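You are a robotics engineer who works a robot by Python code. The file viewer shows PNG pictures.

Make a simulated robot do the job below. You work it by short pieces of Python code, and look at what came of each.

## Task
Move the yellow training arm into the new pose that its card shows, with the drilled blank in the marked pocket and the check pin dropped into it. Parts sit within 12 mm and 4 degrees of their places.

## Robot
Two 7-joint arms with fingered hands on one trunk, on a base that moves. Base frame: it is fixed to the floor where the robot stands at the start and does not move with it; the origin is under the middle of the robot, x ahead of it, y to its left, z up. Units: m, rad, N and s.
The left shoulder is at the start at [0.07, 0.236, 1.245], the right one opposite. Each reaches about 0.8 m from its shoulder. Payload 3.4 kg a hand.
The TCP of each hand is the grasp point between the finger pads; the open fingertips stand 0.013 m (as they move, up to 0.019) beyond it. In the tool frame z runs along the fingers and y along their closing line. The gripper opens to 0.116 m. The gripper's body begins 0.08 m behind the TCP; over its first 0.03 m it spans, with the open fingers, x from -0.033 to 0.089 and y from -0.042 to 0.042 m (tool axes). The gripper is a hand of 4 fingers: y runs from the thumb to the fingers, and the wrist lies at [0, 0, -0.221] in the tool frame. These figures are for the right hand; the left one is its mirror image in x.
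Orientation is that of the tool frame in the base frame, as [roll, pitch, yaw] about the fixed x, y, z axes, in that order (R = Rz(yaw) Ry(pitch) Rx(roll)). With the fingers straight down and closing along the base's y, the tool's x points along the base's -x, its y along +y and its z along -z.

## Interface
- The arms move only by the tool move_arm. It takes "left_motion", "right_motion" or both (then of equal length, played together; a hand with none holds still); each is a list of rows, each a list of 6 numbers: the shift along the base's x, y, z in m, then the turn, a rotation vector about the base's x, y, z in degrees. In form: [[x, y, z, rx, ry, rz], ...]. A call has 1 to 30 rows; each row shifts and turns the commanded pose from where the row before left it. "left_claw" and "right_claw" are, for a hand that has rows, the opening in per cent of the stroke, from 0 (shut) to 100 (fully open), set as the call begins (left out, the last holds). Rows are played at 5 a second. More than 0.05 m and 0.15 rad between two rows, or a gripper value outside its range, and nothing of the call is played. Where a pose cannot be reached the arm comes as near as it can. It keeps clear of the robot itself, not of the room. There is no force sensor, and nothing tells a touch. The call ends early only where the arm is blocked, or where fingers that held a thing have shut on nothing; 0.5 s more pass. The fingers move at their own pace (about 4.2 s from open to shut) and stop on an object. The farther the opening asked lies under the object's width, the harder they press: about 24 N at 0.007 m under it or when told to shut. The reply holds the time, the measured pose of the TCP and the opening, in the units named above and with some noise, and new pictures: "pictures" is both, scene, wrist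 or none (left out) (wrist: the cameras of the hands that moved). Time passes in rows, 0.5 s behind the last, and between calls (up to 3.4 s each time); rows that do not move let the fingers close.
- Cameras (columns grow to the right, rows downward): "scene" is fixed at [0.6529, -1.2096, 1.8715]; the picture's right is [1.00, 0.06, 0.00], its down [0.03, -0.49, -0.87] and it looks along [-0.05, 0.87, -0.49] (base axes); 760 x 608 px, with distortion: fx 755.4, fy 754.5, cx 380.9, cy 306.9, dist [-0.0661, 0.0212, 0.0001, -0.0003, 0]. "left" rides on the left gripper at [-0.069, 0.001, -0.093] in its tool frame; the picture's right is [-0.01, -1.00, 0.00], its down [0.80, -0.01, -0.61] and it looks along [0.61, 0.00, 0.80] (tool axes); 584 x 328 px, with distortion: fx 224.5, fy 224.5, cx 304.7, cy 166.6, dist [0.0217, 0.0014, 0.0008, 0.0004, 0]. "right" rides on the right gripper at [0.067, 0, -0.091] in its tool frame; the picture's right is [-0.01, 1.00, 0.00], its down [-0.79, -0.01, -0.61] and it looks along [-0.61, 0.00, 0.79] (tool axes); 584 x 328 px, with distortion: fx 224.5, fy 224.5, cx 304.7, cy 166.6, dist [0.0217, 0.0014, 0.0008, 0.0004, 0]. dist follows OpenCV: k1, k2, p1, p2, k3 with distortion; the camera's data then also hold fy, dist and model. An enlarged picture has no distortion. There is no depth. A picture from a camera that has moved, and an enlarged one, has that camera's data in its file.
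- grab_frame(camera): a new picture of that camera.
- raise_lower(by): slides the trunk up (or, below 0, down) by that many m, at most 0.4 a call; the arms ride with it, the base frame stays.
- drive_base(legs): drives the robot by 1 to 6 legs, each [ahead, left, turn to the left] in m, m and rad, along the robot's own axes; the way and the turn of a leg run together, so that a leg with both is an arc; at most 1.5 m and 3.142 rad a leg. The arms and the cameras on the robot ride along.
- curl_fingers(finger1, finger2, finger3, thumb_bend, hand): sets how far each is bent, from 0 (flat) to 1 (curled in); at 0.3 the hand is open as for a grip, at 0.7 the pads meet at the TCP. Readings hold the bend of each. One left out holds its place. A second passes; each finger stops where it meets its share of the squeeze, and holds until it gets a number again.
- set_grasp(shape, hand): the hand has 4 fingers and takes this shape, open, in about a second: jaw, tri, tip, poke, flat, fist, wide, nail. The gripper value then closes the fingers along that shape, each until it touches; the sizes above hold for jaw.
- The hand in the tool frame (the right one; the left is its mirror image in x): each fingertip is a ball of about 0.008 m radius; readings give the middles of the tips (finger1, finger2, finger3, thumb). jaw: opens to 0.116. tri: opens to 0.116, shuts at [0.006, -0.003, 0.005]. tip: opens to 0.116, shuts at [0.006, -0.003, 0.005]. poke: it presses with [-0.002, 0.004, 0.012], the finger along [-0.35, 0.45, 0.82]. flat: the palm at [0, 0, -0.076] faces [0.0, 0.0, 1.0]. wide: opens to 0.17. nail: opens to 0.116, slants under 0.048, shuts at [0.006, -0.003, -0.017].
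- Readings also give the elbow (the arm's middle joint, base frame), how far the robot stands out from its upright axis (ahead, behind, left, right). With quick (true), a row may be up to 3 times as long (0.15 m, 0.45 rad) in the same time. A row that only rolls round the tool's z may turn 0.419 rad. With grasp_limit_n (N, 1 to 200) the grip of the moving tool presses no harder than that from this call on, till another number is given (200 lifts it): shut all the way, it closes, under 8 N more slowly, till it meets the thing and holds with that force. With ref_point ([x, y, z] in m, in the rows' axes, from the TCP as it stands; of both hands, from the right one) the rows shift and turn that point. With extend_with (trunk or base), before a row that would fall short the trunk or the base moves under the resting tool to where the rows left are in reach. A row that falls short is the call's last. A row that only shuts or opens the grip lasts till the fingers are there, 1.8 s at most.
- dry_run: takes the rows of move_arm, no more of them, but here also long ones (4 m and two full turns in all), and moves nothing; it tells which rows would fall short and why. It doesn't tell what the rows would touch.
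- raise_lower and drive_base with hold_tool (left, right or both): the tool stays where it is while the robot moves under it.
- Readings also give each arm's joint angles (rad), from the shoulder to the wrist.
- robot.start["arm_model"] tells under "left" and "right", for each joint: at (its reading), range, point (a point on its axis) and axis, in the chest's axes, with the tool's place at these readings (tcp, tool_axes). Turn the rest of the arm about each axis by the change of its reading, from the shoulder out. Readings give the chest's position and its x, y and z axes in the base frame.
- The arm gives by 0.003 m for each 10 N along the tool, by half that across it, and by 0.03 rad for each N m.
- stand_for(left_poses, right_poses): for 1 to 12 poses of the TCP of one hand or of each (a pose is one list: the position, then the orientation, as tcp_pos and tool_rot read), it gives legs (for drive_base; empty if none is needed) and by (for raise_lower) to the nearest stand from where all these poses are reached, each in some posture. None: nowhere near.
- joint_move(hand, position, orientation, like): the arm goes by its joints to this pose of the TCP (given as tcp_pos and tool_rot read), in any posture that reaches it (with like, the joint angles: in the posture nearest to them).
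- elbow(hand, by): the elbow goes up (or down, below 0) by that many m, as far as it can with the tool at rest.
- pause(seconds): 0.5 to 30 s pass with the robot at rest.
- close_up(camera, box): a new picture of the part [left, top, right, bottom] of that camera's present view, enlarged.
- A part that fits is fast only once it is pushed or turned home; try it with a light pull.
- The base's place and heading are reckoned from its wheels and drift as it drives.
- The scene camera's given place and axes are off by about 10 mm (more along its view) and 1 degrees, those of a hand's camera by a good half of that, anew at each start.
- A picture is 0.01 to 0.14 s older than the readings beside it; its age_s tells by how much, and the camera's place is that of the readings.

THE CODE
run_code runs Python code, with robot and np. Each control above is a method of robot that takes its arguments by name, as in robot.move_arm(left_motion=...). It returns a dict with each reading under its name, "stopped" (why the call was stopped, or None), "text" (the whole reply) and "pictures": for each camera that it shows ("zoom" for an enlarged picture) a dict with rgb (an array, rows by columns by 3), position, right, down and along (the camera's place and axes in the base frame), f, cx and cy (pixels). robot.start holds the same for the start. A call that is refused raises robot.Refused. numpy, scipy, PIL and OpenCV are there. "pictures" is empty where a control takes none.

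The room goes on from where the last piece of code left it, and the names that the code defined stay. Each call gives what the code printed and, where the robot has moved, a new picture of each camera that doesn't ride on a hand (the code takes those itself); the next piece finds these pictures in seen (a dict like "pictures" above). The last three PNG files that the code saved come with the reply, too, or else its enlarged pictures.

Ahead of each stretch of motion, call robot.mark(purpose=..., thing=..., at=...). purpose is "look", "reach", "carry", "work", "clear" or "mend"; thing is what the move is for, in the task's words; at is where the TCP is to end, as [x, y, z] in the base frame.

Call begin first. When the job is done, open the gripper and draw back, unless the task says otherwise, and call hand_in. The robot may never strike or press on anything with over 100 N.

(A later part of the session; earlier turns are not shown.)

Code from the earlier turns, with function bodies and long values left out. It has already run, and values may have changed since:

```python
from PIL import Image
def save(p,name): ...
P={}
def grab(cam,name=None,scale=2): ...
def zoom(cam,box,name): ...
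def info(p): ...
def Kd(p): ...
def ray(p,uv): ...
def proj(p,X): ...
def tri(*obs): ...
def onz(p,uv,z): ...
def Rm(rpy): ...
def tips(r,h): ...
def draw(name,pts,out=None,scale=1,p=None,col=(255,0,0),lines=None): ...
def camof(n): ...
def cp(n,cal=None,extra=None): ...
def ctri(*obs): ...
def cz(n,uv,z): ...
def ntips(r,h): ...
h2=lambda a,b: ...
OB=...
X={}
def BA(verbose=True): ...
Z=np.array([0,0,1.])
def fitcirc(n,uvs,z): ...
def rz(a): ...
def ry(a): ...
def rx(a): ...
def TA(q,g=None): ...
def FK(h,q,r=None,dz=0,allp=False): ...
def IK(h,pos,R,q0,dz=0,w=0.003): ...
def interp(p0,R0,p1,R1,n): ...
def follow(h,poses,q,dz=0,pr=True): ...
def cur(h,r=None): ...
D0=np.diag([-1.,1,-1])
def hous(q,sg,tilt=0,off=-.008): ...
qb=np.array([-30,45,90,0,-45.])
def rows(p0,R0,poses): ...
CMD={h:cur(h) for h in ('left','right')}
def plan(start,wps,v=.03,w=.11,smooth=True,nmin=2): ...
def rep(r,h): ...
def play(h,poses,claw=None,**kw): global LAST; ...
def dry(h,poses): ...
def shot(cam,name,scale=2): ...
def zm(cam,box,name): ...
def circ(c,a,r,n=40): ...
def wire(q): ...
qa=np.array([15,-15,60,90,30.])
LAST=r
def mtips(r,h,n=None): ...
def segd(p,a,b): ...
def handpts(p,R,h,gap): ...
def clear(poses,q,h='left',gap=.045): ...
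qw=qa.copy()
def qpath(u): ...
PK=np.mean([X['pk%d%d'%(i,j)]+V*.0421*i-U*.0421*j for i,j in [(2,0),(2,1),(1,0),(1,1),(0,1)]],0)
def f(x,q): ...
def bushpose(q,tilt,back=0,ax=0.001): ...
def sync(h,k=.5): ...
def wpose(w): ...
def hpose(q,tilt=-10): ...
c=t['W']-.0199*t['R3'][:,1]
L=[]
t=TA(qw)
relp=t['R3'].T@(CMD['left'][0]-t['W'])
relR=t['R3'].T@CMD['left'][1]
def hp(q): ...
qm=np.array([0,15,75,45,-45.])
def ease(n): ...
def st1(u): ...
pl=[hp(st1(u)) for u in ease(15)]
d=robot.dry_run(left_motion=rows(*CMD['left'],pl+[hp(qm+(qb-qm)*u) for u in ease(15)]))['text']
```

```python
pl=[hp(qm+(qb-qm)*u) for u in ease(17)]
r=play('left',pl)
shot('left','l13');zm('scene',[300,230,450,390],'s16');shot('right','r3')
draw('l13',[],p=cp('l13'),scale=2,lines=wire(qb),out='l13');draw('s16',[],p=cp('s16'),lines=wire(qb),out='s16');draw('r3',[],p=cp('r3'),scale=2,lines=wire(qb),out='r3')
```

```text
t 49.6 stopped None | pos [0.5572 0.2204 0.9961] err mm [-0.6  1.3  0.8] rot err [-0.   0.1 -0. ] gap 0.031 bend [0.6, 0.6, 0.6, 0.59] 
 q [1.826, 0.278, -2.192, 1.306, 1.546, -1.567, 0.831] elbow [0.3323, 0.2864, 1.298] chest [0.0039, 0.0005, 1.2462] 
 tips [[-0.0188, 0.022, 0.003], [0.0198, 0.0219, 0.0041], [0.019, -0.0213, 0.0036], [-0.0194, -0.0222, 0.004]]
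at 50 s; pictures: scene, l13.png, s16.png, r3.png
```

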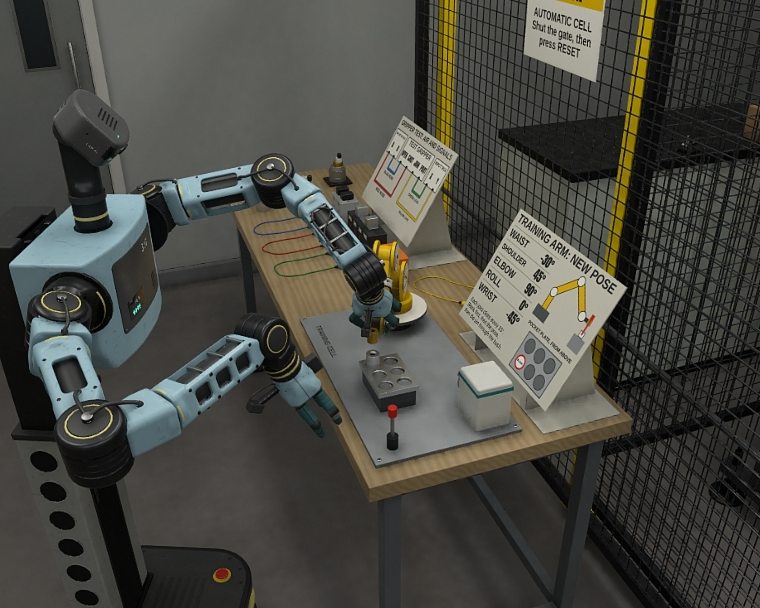

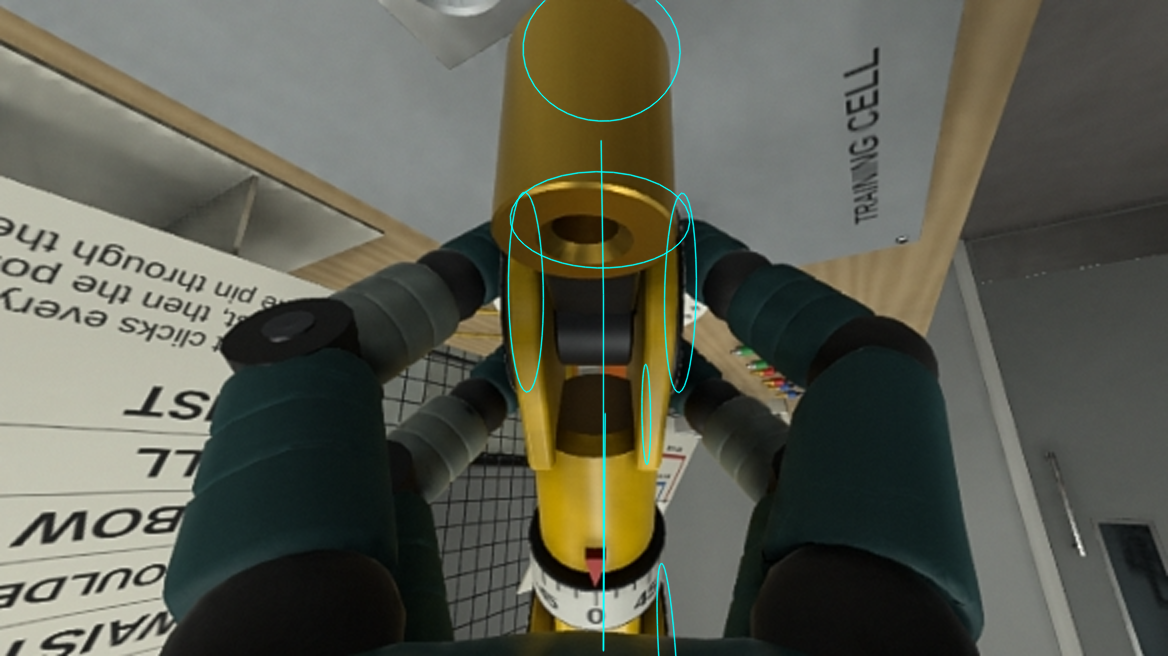

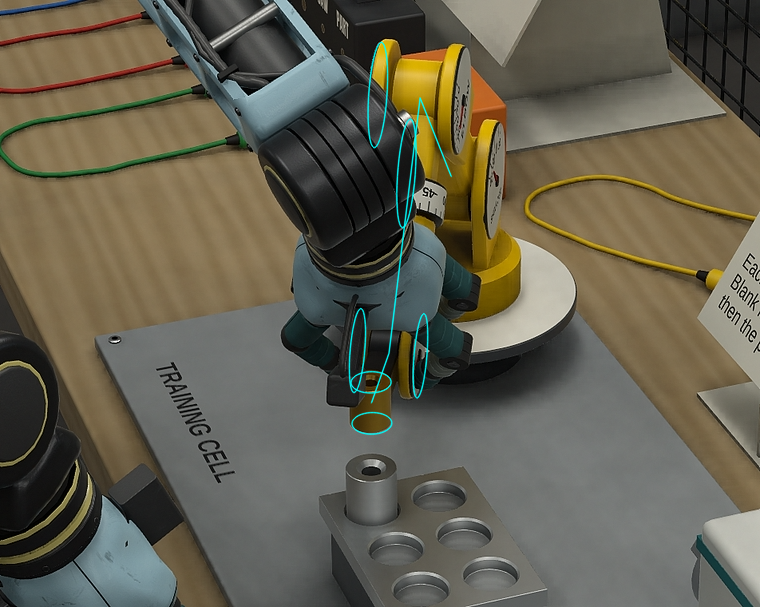

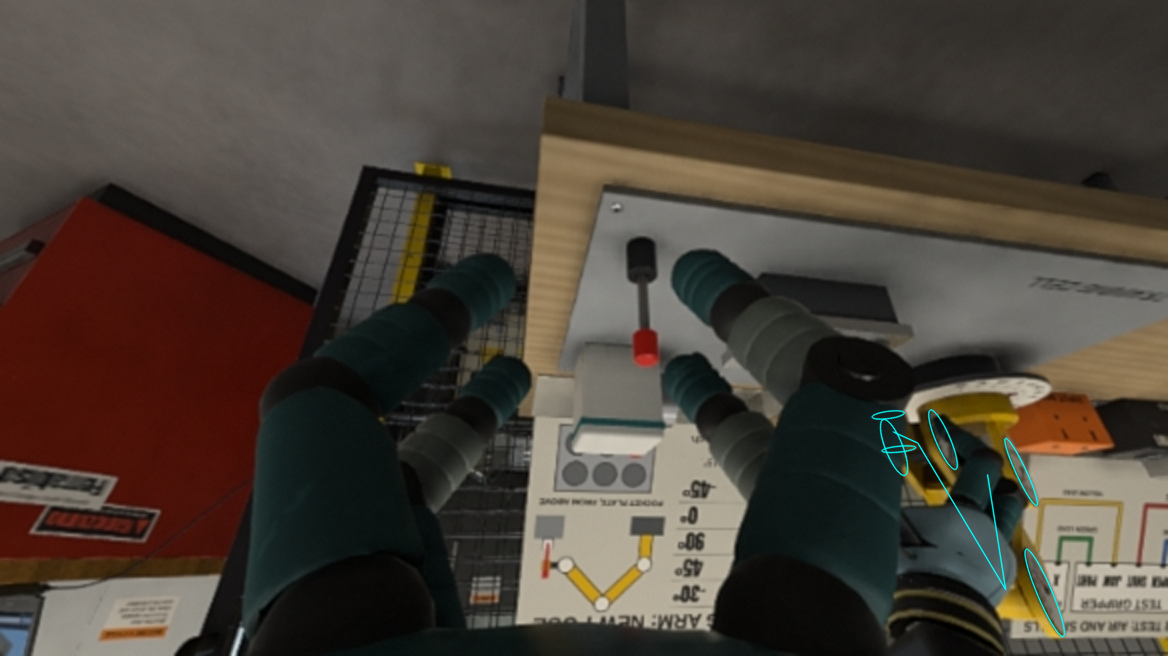

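```python
zm('scene',[340,300,420,375],'s17')
park=np.array([.36,.34,1.08]);Rpark=rz(-5)@ry(-25)@rz(180)@D0
robot.mark(purpose='clear',thing='training arm',at=park.tolist())
r=play('left',[CMD['left']],claw=56)
zm('scene',[340,300,420,375],'s18');shot('left','l14')
draw('s18',[],p=cp('s18'),lines=wire(qb)[1:5]+[[PK,PK+[0,0,.1]]],out='s18')
```

```text
t 51.5 stopped None | pos [0.5561 0.2187 0.9952] err mm [-1.7 -0.4 -0.1] rot err [-0.   0.1  0. ] gap 0.0642 bend [0.48, 0.48, 0.48, 0.48] 
 q [1.826, 0.278, -2.19, 1.307, 1.546, -1.567, 0.831] elbow [0.3355, 0.286, 1.2975] chest [0.0026, -0.0013, 1.2452] 
 tips [[-0.0194, 0.0399, 0.0056], [0.0188, 0.0399, 0.0049], [0.0183, -0.0398, 0.005], [-0.0195, -0.0397, 0.0044]]
at 51 s; pictures: scene, s17.png, l14.png, s18.png
```

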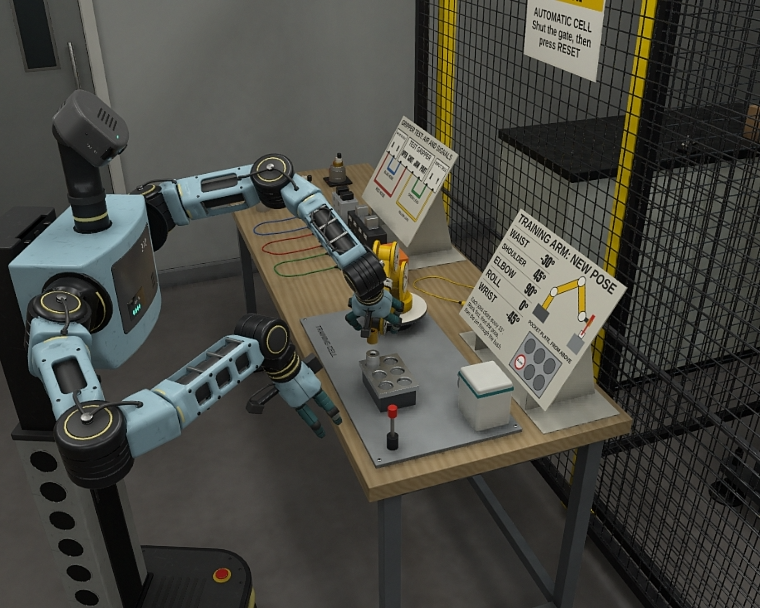

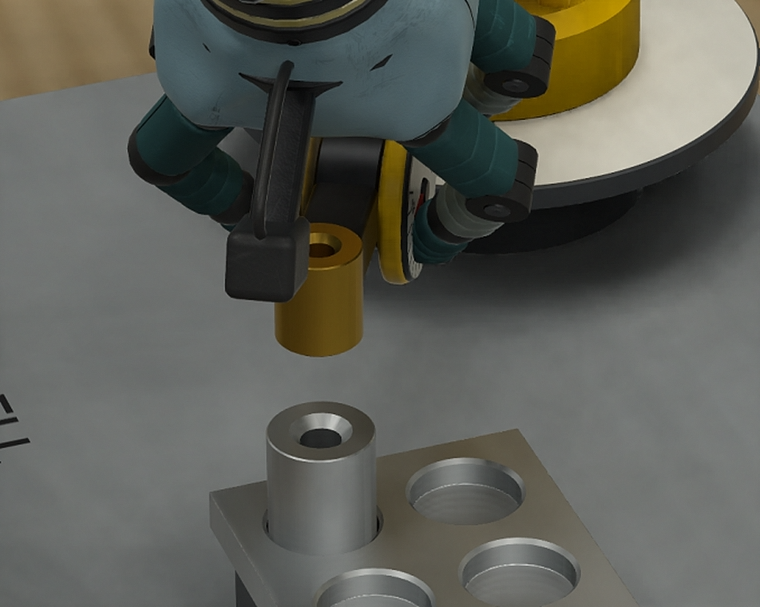

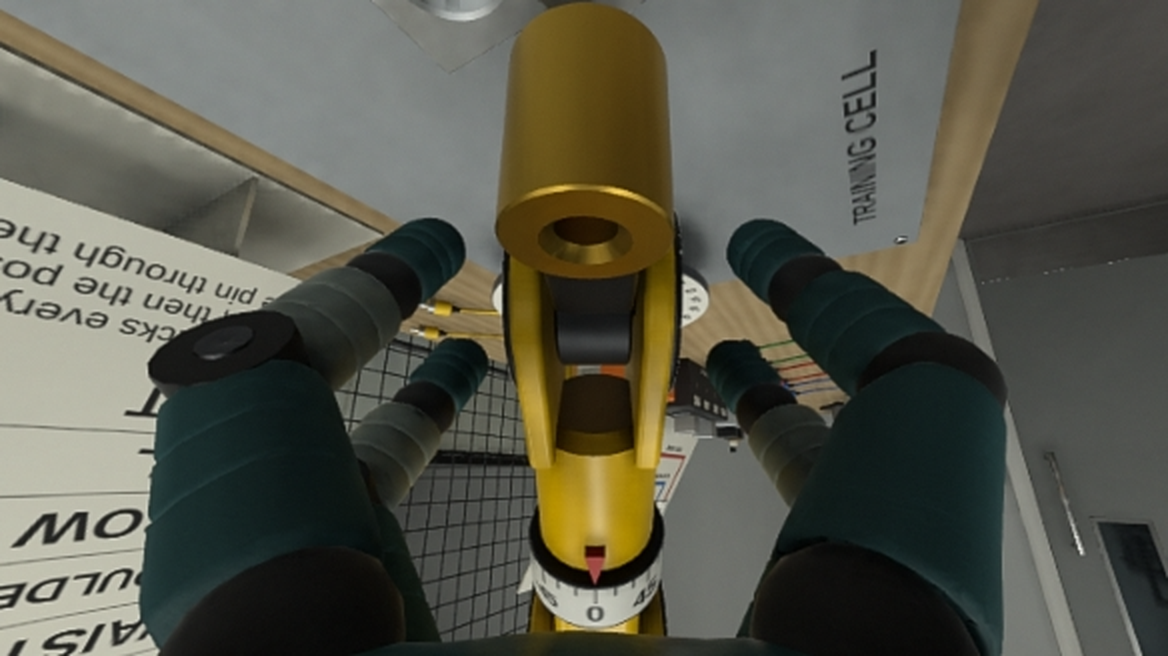

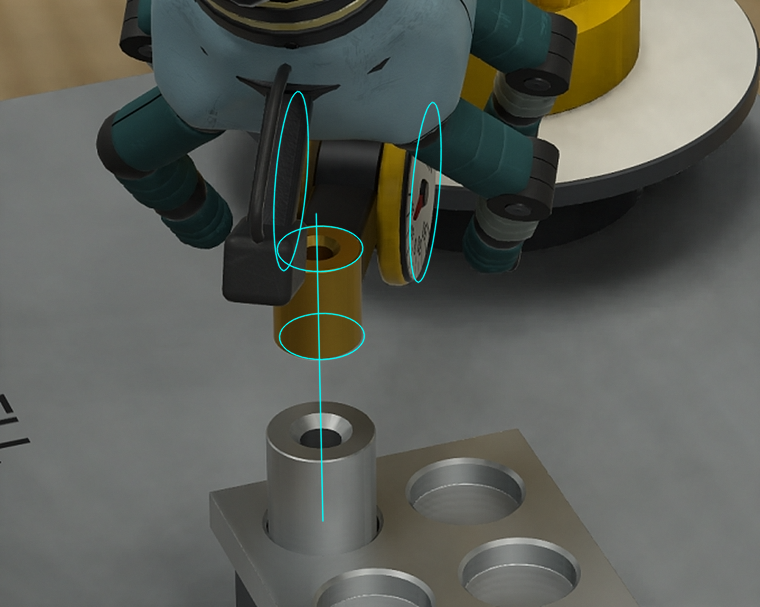

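```python
p,R=CMD['left']
park=np.array([.35,.33,1.09]);Rpark=rz(-10)@ry(-25)@rz(180)@D0
wps=[(p-.065*R[:,2],R),(np.array([.49,.2,1.10]),interp(p,R,p,Rpark,4)[0][1]),(park,Rpark)]
pl=plan(CMD['left'],wps,v=.028);print(clear(pl,qb,gap=.064))
d=robot.dry_run(left_motion=rows(*CMD['left'],pl))['text'];print(d)
if 'every row' in d: r=play('left',pl)
shot('left','l15');zm('scene',[320,225,450,390],'s19')
PIN=X['pintop'].copy();PIN[:2]=(X['pintop'][:2]+X['holdtop'][:2])/2
print(PIN,[np.linalg.norm(cz('s1d',a,z)-cz('s1d',b,z)) for a,b,z in [((316,90),(398,90),.959),((339.5,250),(375.5,250),.913)]])
print(proj(cp('s1d'),[PIN+[0,-.009,-d] for d in (.002,.02,.022,.024)]))
def pinpose(top,yaw,tilt=25,depth=.011,back=0):
    R=rz(yaw)@ry(-tilt)@D0;return top-[0,0,depth]-R@np.array([.019,0,.004+back]),R
BU=TA(qb)['B']
for tilt in (15,20,25):
    dry('right',[pinpose(PIN,35,tilt,back=.04),pinpose(PIN,35,tilt),pinpose(PIN+[0,0,.05],35,tilt),pinpose(BU+[0,0,.13],35,tilt),pinpose(BU+[0,0,.04],35,tilt)])
```

```text
[0.003 0.018 0.034 0.042 0.05  0.059 0.064 0.068 0.073 0.08  0.087 0.096
 0.106 0.116 0.125 0.131 0.138 0.145 0.148]
left hand would fall short: row 15, 16, 17, 18, 19 (row 15: joint 4 at its end (1 is at the shoulder); short by 0.018 m and 0.105 rad; the last pose is in reach with the trunk moved by -0.05 m; with extend_with the robot looks for a place from which the rows are in reach)
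left fingertips at the last pose, as now bent (base frame): [[0.327, 0.293, 1.078], [0.361, 0.287, 1.094], [0.375, 0.366, 1.094], [0.341, 0.372, 1.079]]
[ 0.6021 -0.0499  0.9616] [np.float64(0.018101095812376945), np.float64(0.00807698991401074)]
[[354.0581 110.9512]
 [354.4728 175.6892]
 [354.5186 182.8333]
 [354.5643 189.9678]]
right hand would fall short: row 4, 5 (row 4: the arm would meet the other arm; short by 0.149 m and 0.0 rad; no clear posture reaches the last pose from here; it does with the base 0.071 m ahead and 0.071 to the left; with extend_with the robot looks for a place from which the rows are in reach)
right fingertips at the last pose, as now bent (base frame): [[0.533, 0.185, 1.019], [0.563, 0.206, 1.028], [0.596, 0.158, 1.028], [0.566, 0.137, 1.019]]
right hand would fall short: row 4, 5 (row 4: the arm would meet the other arm; short by 0.144 m and 0.0 rad; no clear posture reaches the last pose from here; it does with the base 0.1 m ahead and 0.0 to the left; it does with the tool turned by [-0.07, -0.506, -0.122] rad about the base axes; with extend_with the robot looks for a place from which the rows are in reach)
right fingertips at the last pose, as now bent (base frame): [[0.533, 0.185, 1.019], [0.562, 0.205, 1.032], [0.595, 0.158, 1.032], [0.566, 0.137, 1.019]]
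right hand would fall short: row 4, 5 (row 4: the arm would meet the other arm; short by 0.141 m and 0.0 rad; no clear posture reaches the last pose from here; it does with the base 0.1 m ahead and 0.0 to the left; it does with the tool turned by [0.297, -0.436, 0.0] rad about the base axes; with extend_with the robot looks for a place from which the rows are in reach)
right fingertips at the last pose, as now bent (base frame): [[0.533, 0.185, 1.018], [0.561, 0.205, 1.035], [0.594, 0.157, 1.035], [0.566, 0.137, 1.019]]
at 51 s; pictures: scene, l15.png, s19.png
```

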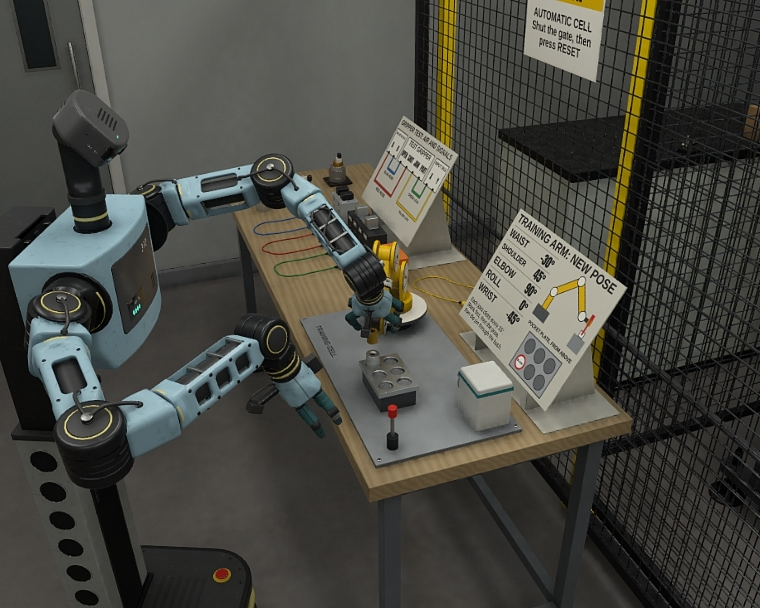

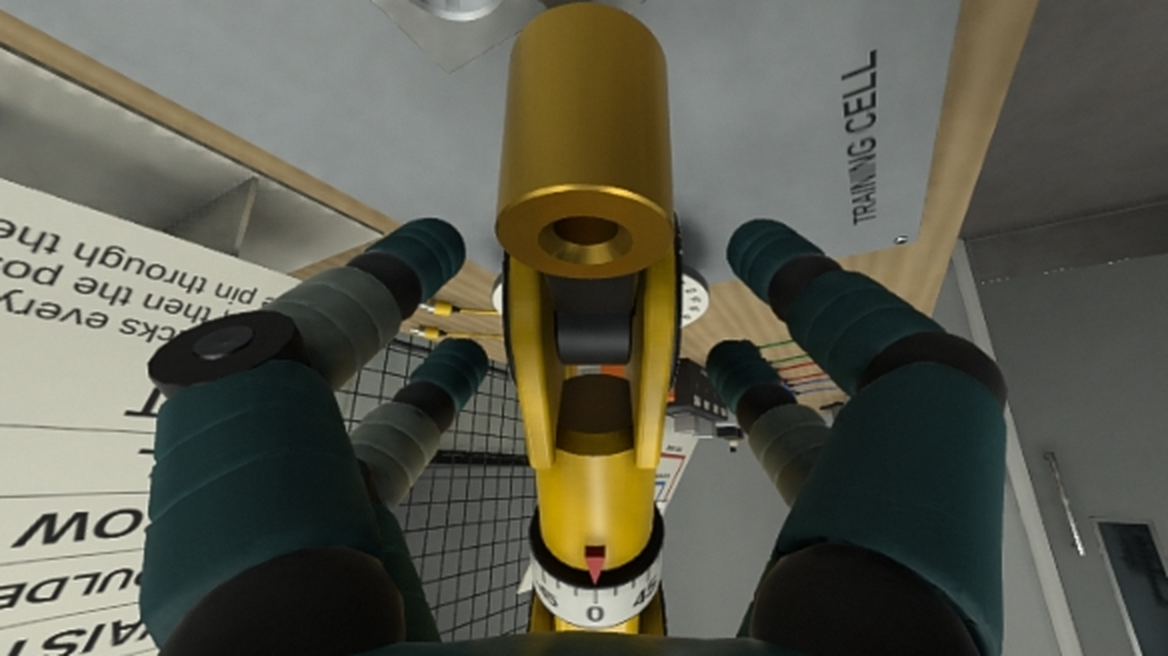

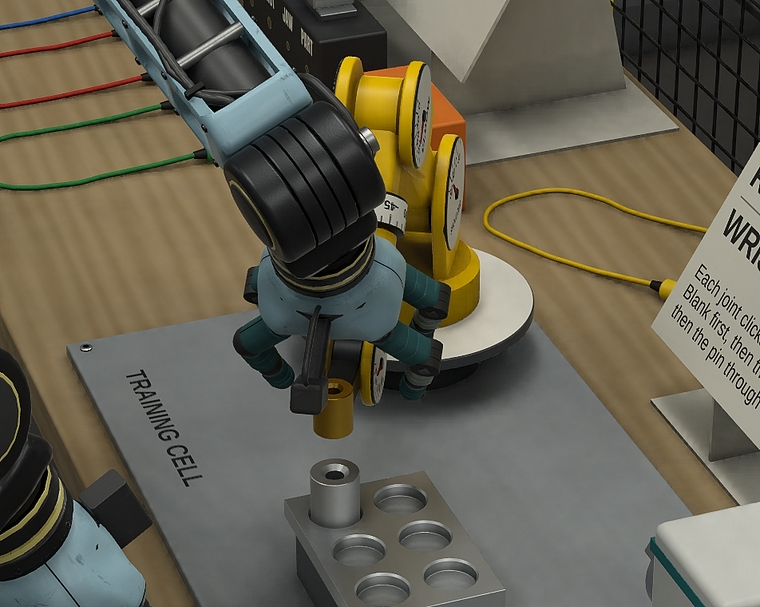

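```python
p,R=CMD['left']
park=np.array([.385,.37,1.10]);Rpark=rz(-12)@ry(-17)@rz(180)@D0
wps=[(p-.065*R[:,2],R),(np.array([.49,.205,1.10]),interp(p,R,p,Rpark,4)[0][1]),(park,Rpark)]
pl=plan(CMD['left'],wps,v=.028);print(clear(pl,qb,gap=.064))
d=robot.dry_run(left_motion=rows(*CMD['left'],pl))['text'];print(d)
if 'every row' in d:
    robot.mark(purpose='clear',thing='training arm',at=park.tolist())
    r=play('left',pl)
    shot('left','l15');zm('scene',[320,225,450,390],'s19')
    for tilt in (15,20,25,30):
        dry('right',[pinpose(PIN,35,tilt,back=.04),pinpose(PIN,35,tilt),pinpose(PIN+[0,0,.05],35,tilt),pinpose(BU+[0,0,.13],35,tilt),pinpose(BU+[0,0,.04],35,tilt)])
        follow('right',[pinpose(PIN,35,tilt),pinpose(BU+[0,0,.13],35,tilt)],np.array(LAST['right_joint angles']))
```

```text
[0.003 0.019 0.034 0.042 0.049 0.056 0.059 0.061 0.064 0.069 0.074 0.081
 0.088 0.097 0.103 0.108 0.114 0.118 0.121]
every row is in reach
left fingertips at the last pose, as now bent (base frame): [[0.36, 0.335, 1.09], [0.395, 0.327, 1.101], [0.412, 0.405, 1.101], [0.376, 0.413, 1.091]]
t 56.5 stopped None | pos [0.3837 0.3695 1.1001] err mm [-1.3 -0.5  0.1] rot err [ 0.1 -0.1  0.1] gap 0.0642 bend [0.48, 0.48, 0.48, 0.48] 
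 q [2.433, 1.78, -2.115, 2.274, 1.546, -1.623, -1.244] elbow [0.0614, 0.5098, 1.2106] chest [0.0019, 0.0004, 1.2451] 
 tips [[-0.0194, 0.0399, 0.0056], [0.0188, 0.0399, 0.0049], [0.0183, -0.0398, 0.005], [-0.0195, -0.0397, 0.0044]]
right hand would fall short: row 4, 5 (row 4: the arm would meet the robot's body; short by 0.028 m and 0.0 rad; no clear posture reaches the last pose from here; it does with the base 0.1 m ahead and 0.0 to the left; it does with the tool turned by [0.157, -0.209, 0.0] rad about the base axes; with extend_with the robot looks for a place from which the rows are in reach)
right fingertips at the last pose, as now bent (base frame): [[0.533, 0.185, 1.019], [0.563, 0.206, 1.028], [0.596, 0.158, 1.028], [0.566, 0.137, 1.019]]
  q [ 1.75 -0.37 -1.56  0.59 -1.53  1.4   1.93] err 0.0193 elbow [ 0.31 -0.11  1.29]
every row is in reach
right fingertips at the last pose, as now bent (base frame): [[0.533, 0.185, 1.019], [0.562, 0.205, 1.032], [0.595, 0.158, 1.032], [0.566, 0.137, 1.019]]
  q [ 1.74 -0.37 -1.53  0.61 -1.6   1.36  1.95] err 0.0041 elbow [ 0.31 -0.11  1.29]
every row is in reach
right fingertips at the last pose, as now bent (base frame): [[0.533, 0.185, 1.018], [0.561, 0.205, 1.035], [0.594, 0.157, 1.035], [0.566, 0.137, 1.019]]
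  q [ 1.61 -0.29 -1.3   0.81 -1.92  1.39  2.04] err 0.0001 elbow [ 0.32 -0.13  1.26]
every row is in reach
right fingertips at the last pose, as now bent (base frame): [[0.533, 0.185, 1.019], [0.56, 0.204, 1.038], [0.593, 0.156, 1.038], [0.566, 0.137, 1.019]]
  q [ 1.57 -0.2  -1.31  1.   -2.    1.34  2.14] err 0.0001 elbow [ 0.33 -0.16  1.25]
at 57 s; pictures: scene, l15.png, s19.png
```

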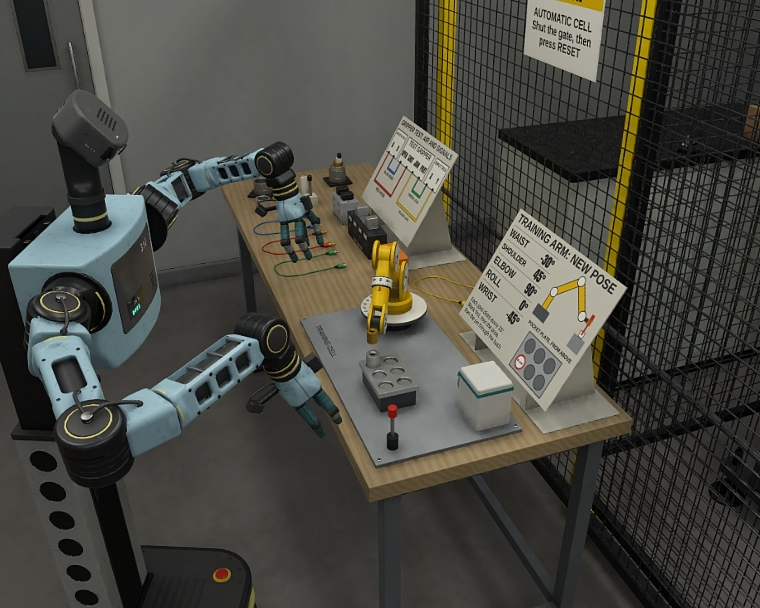

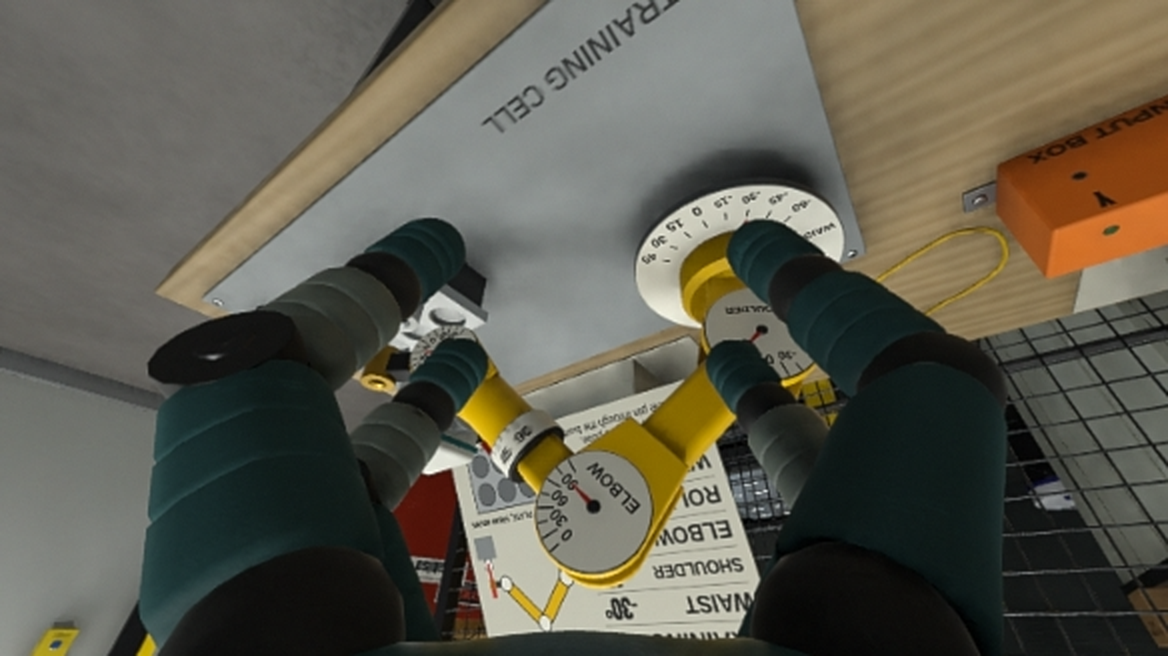

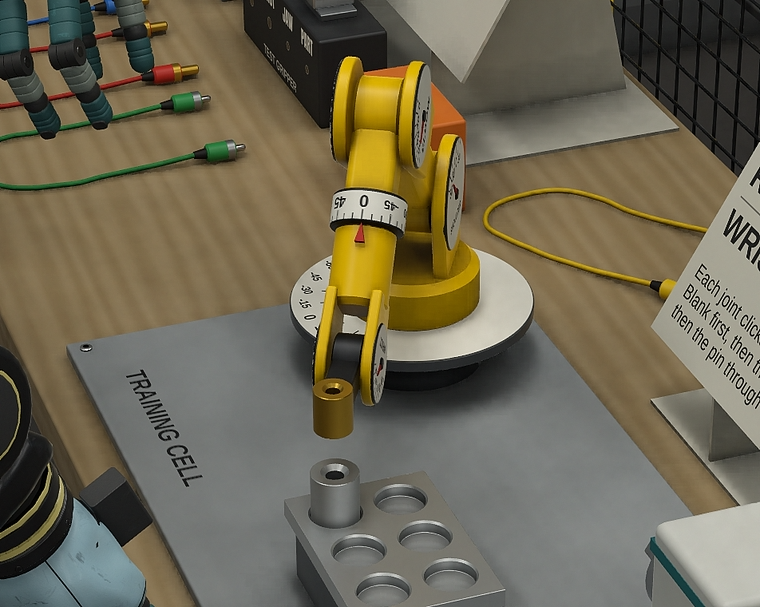

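```python
TILT=28
robot.mark(purpose='reach',thing='check pin',at=pinpose(PIN,35,TILT)[0].tolist())
r=play('right',plan(CMD['right'],[pinpose(PIN,35,TILT,back=.032)],v=.025),claw=29)
shot('right','r4');zm('right',[240,60,360,200],'r4a');zm('scene',[345,360,445,460],'s20')
tr=mtips(LAST,'right')
draw('s20',tr,p=cp('s20'),lines=[circ(t,cp('s20')['along'],.008) for t in tr],out='s20')
draw('r4a',list(tr)+[PIN],p=cp('r4a'),scale=2,lines=[circ(PIN-[0,0,.002],Z,.009),circ(PIN-[0,0,.021],Z,.009)],out='r4a')
```

```text
t 58.8 stopped None | pos [ 0.5999 -0.0516  0.9935] err mm [-2.1 -1.6  2.2] rot err [-0.1  0.1  0.4] gap 0.0343 bend [0.59, 0.59, 0.59, 0.58] 
 q [1.279, 0.504, -1.346, 1.494, -1.998, 1.169, 1.934] elbow [0.3133, -0.3455, 1.1764] chest [0.0028, 0.001, 1.2458] 
 tips [[0.0194, 0.025, 0.0035], [-0.0186, 0.0254, 0.0045], [-0.0189, -0.0248, 0.004], [0.0196, -0.0243, 0.004]]
at 59 s; pictures: scene, r4.png, s20.png, r4a.png
```

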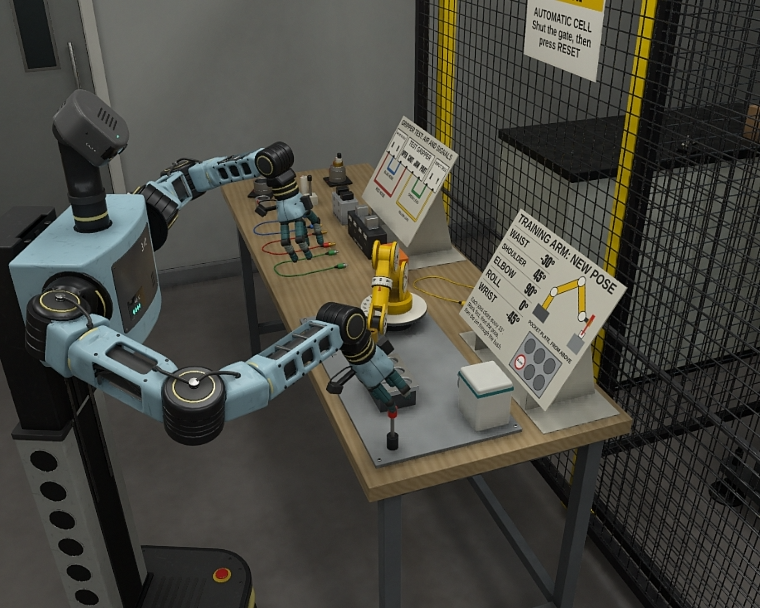

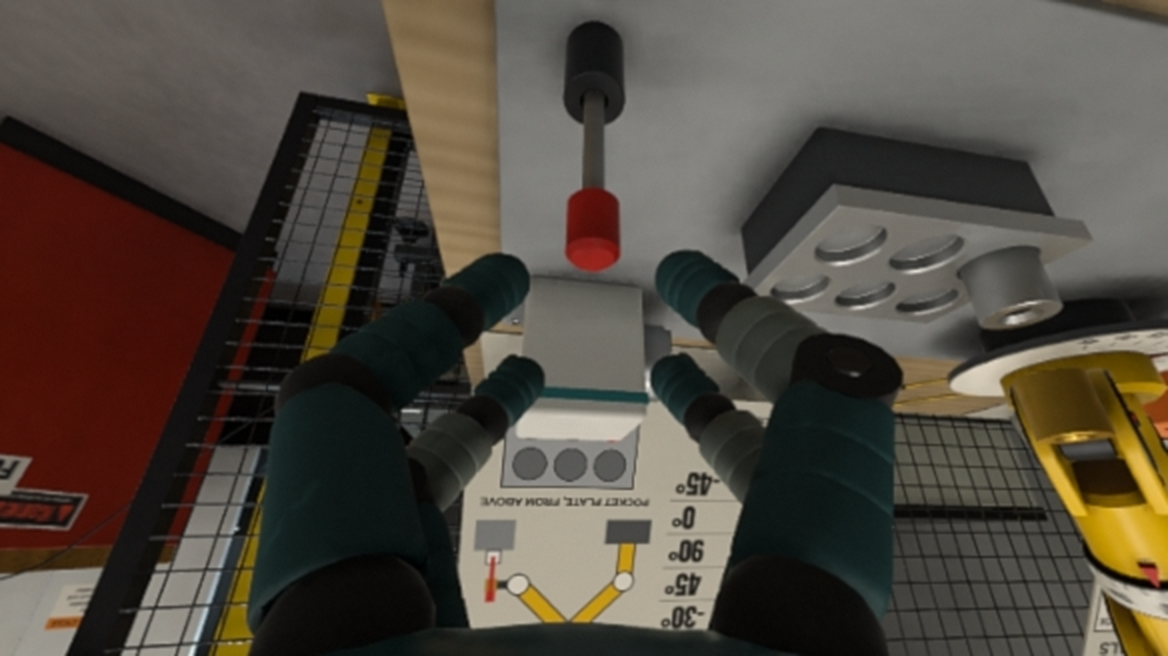

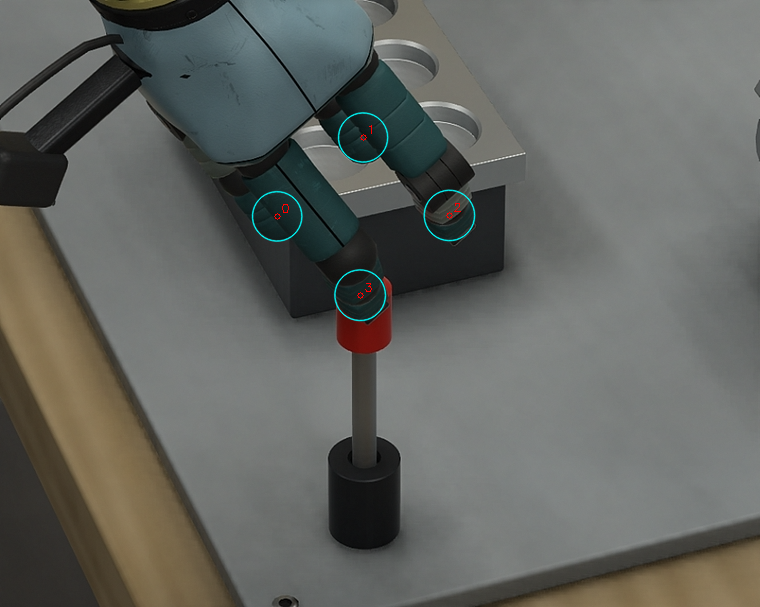

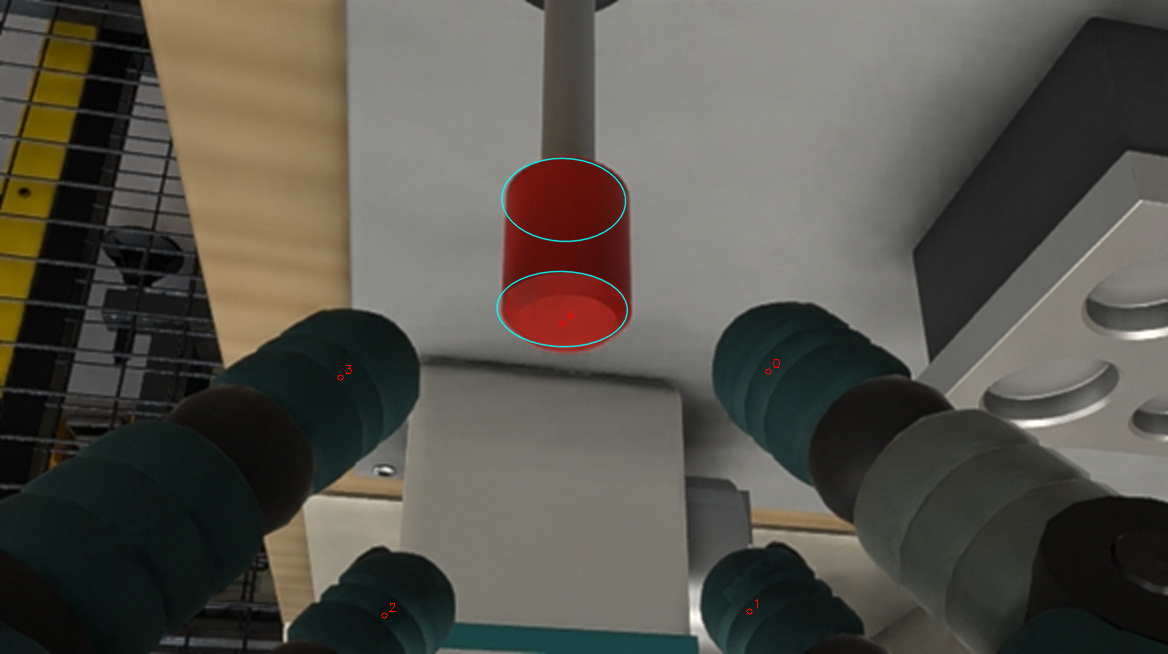

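```python
zm('right',[460,100,584,240],'r4b');zm('scene',[340,305,416,372],'s21');zm('left',[160,150,250,220],'l15a')
R4=LAST
sync('right',.7)
r=play('right',plan(CMD['right'],[pinpose(PIN,35,TILT)],v=.011))
zm('right',[240,60,360,200],'r5a')
p,R=cur('right');print('head in tool',R.T@(PIN-[0,0,.011]-p))
tr=mtips(LAST,'right')
draw('r5a',list(tr)+[PIN],p=cp('r5a'),scale=2,lines=[circ(PIN-[0,0,.002],Z,.009),circ(PIN-[0,0,.021],Z,.009)],out='r5a')
draw('r4b',[],scale=2,out='r4b');save(P['s21'],'s21.png')
```

```text
t 60.2 stopped None | pos [ 0.6145 -0.0405  0.9627] err mm [ 0.2  0.8 -0.4] rot err [-0.1  0.1  0.4] gap 0.0343 bend [0.59, 0.59, 0.59, 0.58] 
 q [1.244, 0.433, -1.365, 1.374, -2.025, 1.107, 1.899] elbow [0.3157, -0.3283, 1.169] chest [0.0029, 0.001, 1.2458] 
 tips [[0.0194, 0.025, 0.0035], [-0.0186, 0.0254, 0.0045], [-0.0189, -0.0248, 0.004], [0.0196, -0.0243, 0.004]]
head in tool [ 0.0194 -0.0005  0.0034]
at 60 s; pictures: scene, r5a.png, r4b.png, s21.png
```

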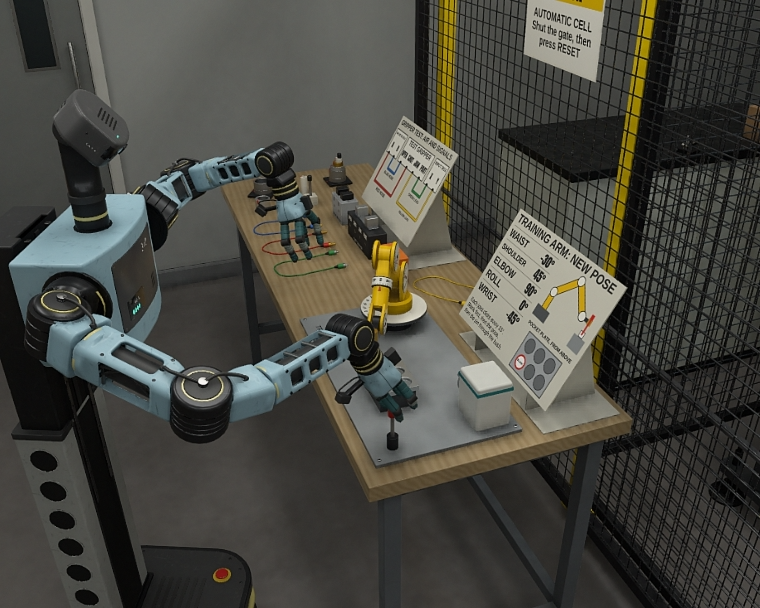

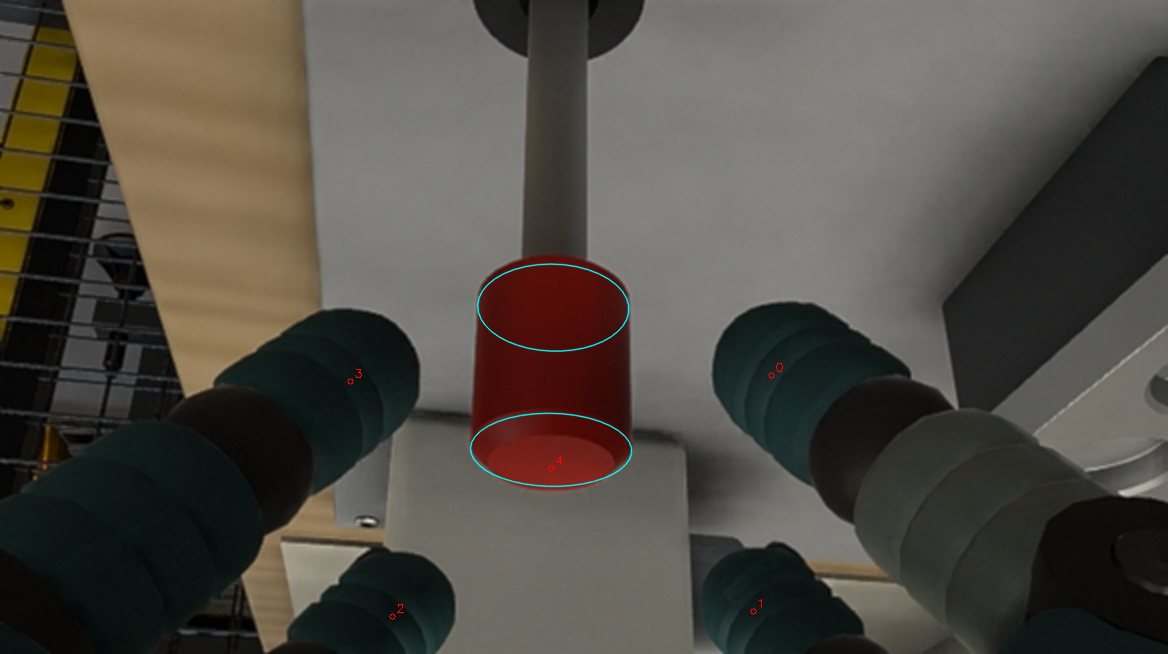

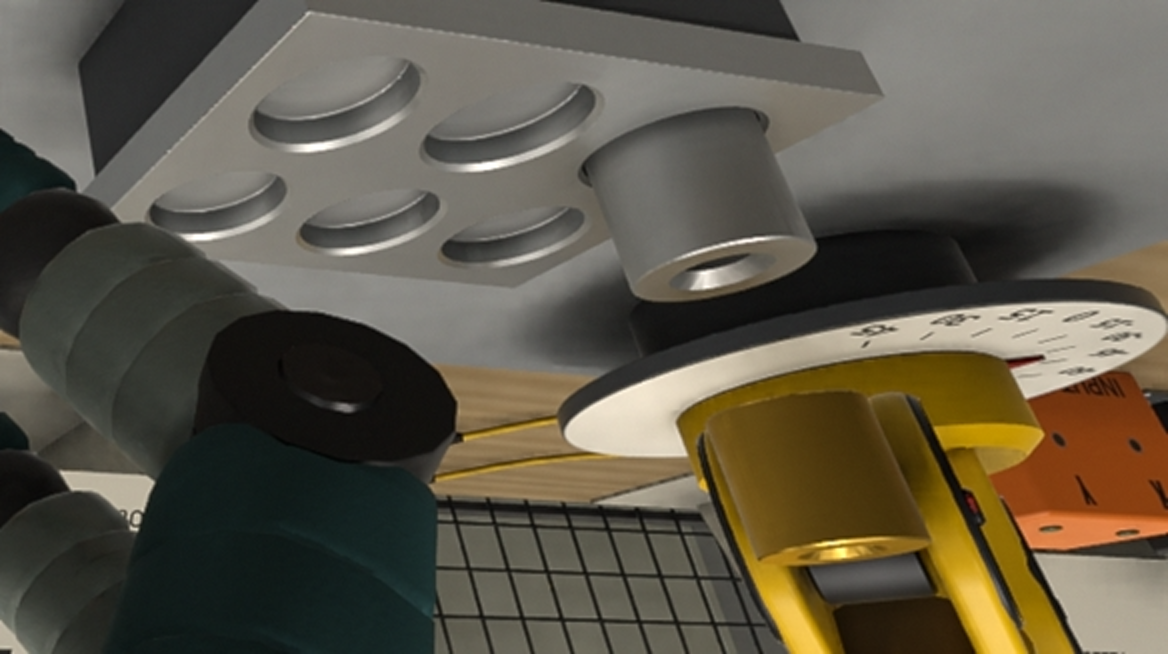

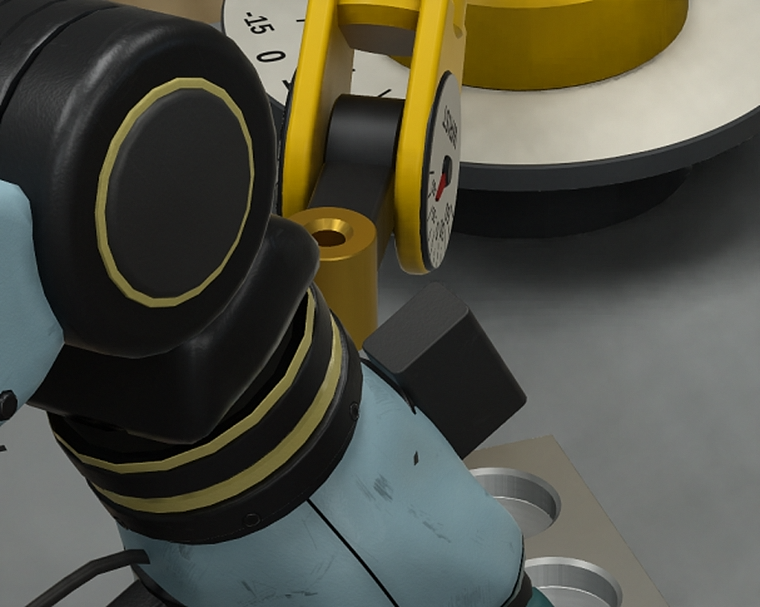

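```python
r=play('right',[CMD['right']],claw=0,grasp_limit_n=14)
zm('right',[220,0,380,200],'r6a')
tp=np.array(r['right_fingertips'])
if .024<tp[0,1]-tp[3,1]<.037:
    robot.mark(purpose='carry',thing='check pin',at=pinpose(BU+[0,0,.04],35,TILT)[0].tolist())
    r=play('right',plan(CMD['right'],[(CMD['right'][0]+[0,0,.045],CMD['right'][1])],v=.011))
    zm('right',[220,0,380,200],'r7a')
zm('scene',[345,350,445,450],'s22');
```

```text
t 62.7 stopped None | pos [ 0.6146 -0.0405  0.9627] err mm [ 0.3  0.8 -0.4] rot err [ 0.  -0.   0.5] gap 0.0094 bend [0.67, 0.71, 0.71, 0.64] 
 q [1.243, 0.433, -1.365, 1.375, -2.026, 1.105, 1.899] elbow [0.3157, -0.3283, 1.169] chest [0.0029, 0.001, 1.2458] 
 tips [[0.0187, 0.0126, 0.004], [-0.0183, 0.0056, 0.0045], [-0.0187, -0.0042, 0.005], [0.0192, -0.0148, 0.0042]]
t 64.4 stopped None | pos [ 0.6117 -0.0414  1.006 ] err mm [-2.6 -0.1 -2.1] rot err [ 0.  -0.   0.5] gap 0.0094 bend [0.67, 0.71, 0.71, 0.64] 
 q [1.309, 0.445, -1.325, 1.412, -1.981, 1.192, 1.902] elbow [0.3244, -0.329, 1.1845] chest [0.0028, 0.001, 1.2458] 
 tips [[0.0187, 0.0126, 0.004], [-0.0183, 0.0056, 0.0045], [-0.0187, -0.0042, 0.005], [0.0192, -0.0148, 0.0042]]
at 64 s; pictures: scene, r6a.png, r7a.png, s22.png
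```

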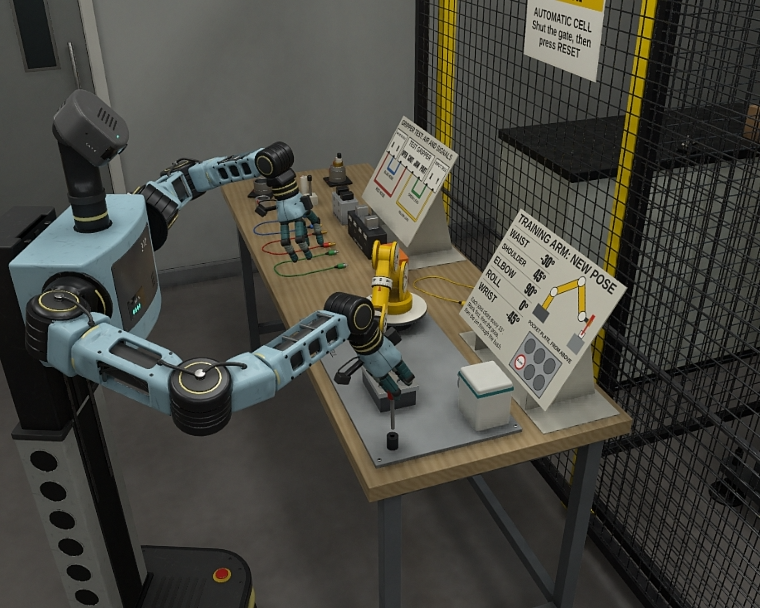

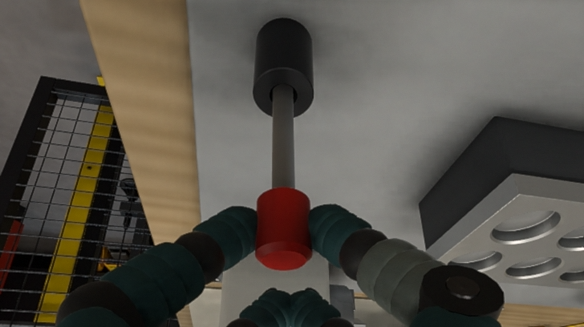

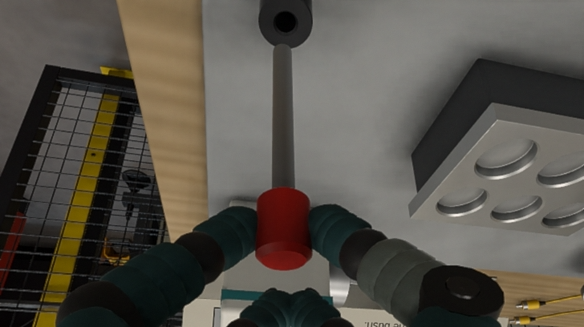

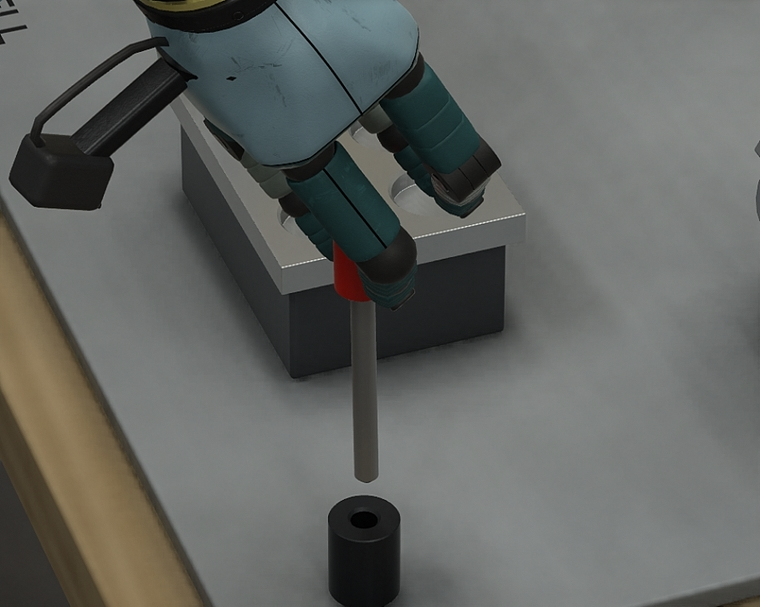

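```python
OB['bushtop']=[('s21',(328.5,229)),('r4b',h2(845,550)),('l14',h2(586,239))]
OB['blanktop']=[('s18',(321,429)),('r4b',h2(724,269))]
OB['plFR'].append(('r4b',h2(308,13)));OB['plFL'].append(('r4b',h2(884,95)));OB['plBL'].append(('r4b',h2(515,287)))
OB['pintop']+=[('r4a',h2(566,323)),('r5a',h2(551,463))]
BA(False);print(X['bushtop'],X['blanktop'],ctri(*OB['bushtop']))
def axis2(a,b):
    ns=[]
    for n,u1,u2 in (a,b):
        ns.append(np.cross(ray(cp(n),u1)[1],ray(cp(n),u2)[1]))
    d=np.cross(*ns);d/=np.linalg.norm(d);return d*np.sign(d[2])
print(ctri(('s22',(366.5,478)),('r7a',(282,48))),np.degrees(axis2(('s22',(362.5,303),(366.5,474)),('r7a',(283.5,186),(282,50)))))
Image.fromarray(np.asarray(P['s22']['rgb']).astype(np.uint8)).crop((290,270,440,500)).resize((600,920),Image.LANCZOS).save('c1.png')
zm('right',[270,10,325,130],'r7b');
```

```text
{'scene': array([ 0.    ,  0.007 , -0.0137, -0.0113, -0.0035,  0.0129]), 'left': array([ 0.0035,  0.0013, -0.0009, -0.0016,  0.0006,  0.0021]), 'right': array([ 0.0057, -0.0058, -0.0149, -0.0049, -0.0073,  0.0071])} 17.36504530699134
[0.5502 0.1649 1.0024] [0.55   0.1648 0.9434] (array([0.5501, 0.1652, 1.0023]), [0.0002, 0.0002, 0.0004])
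(array([ 0.603 , -0.0521,  0.9079]), [0.0001, 0.0001]) [-0.8146  0.8599 57.2835]
at 64 s; pictures: c1.png, r7b.png
```

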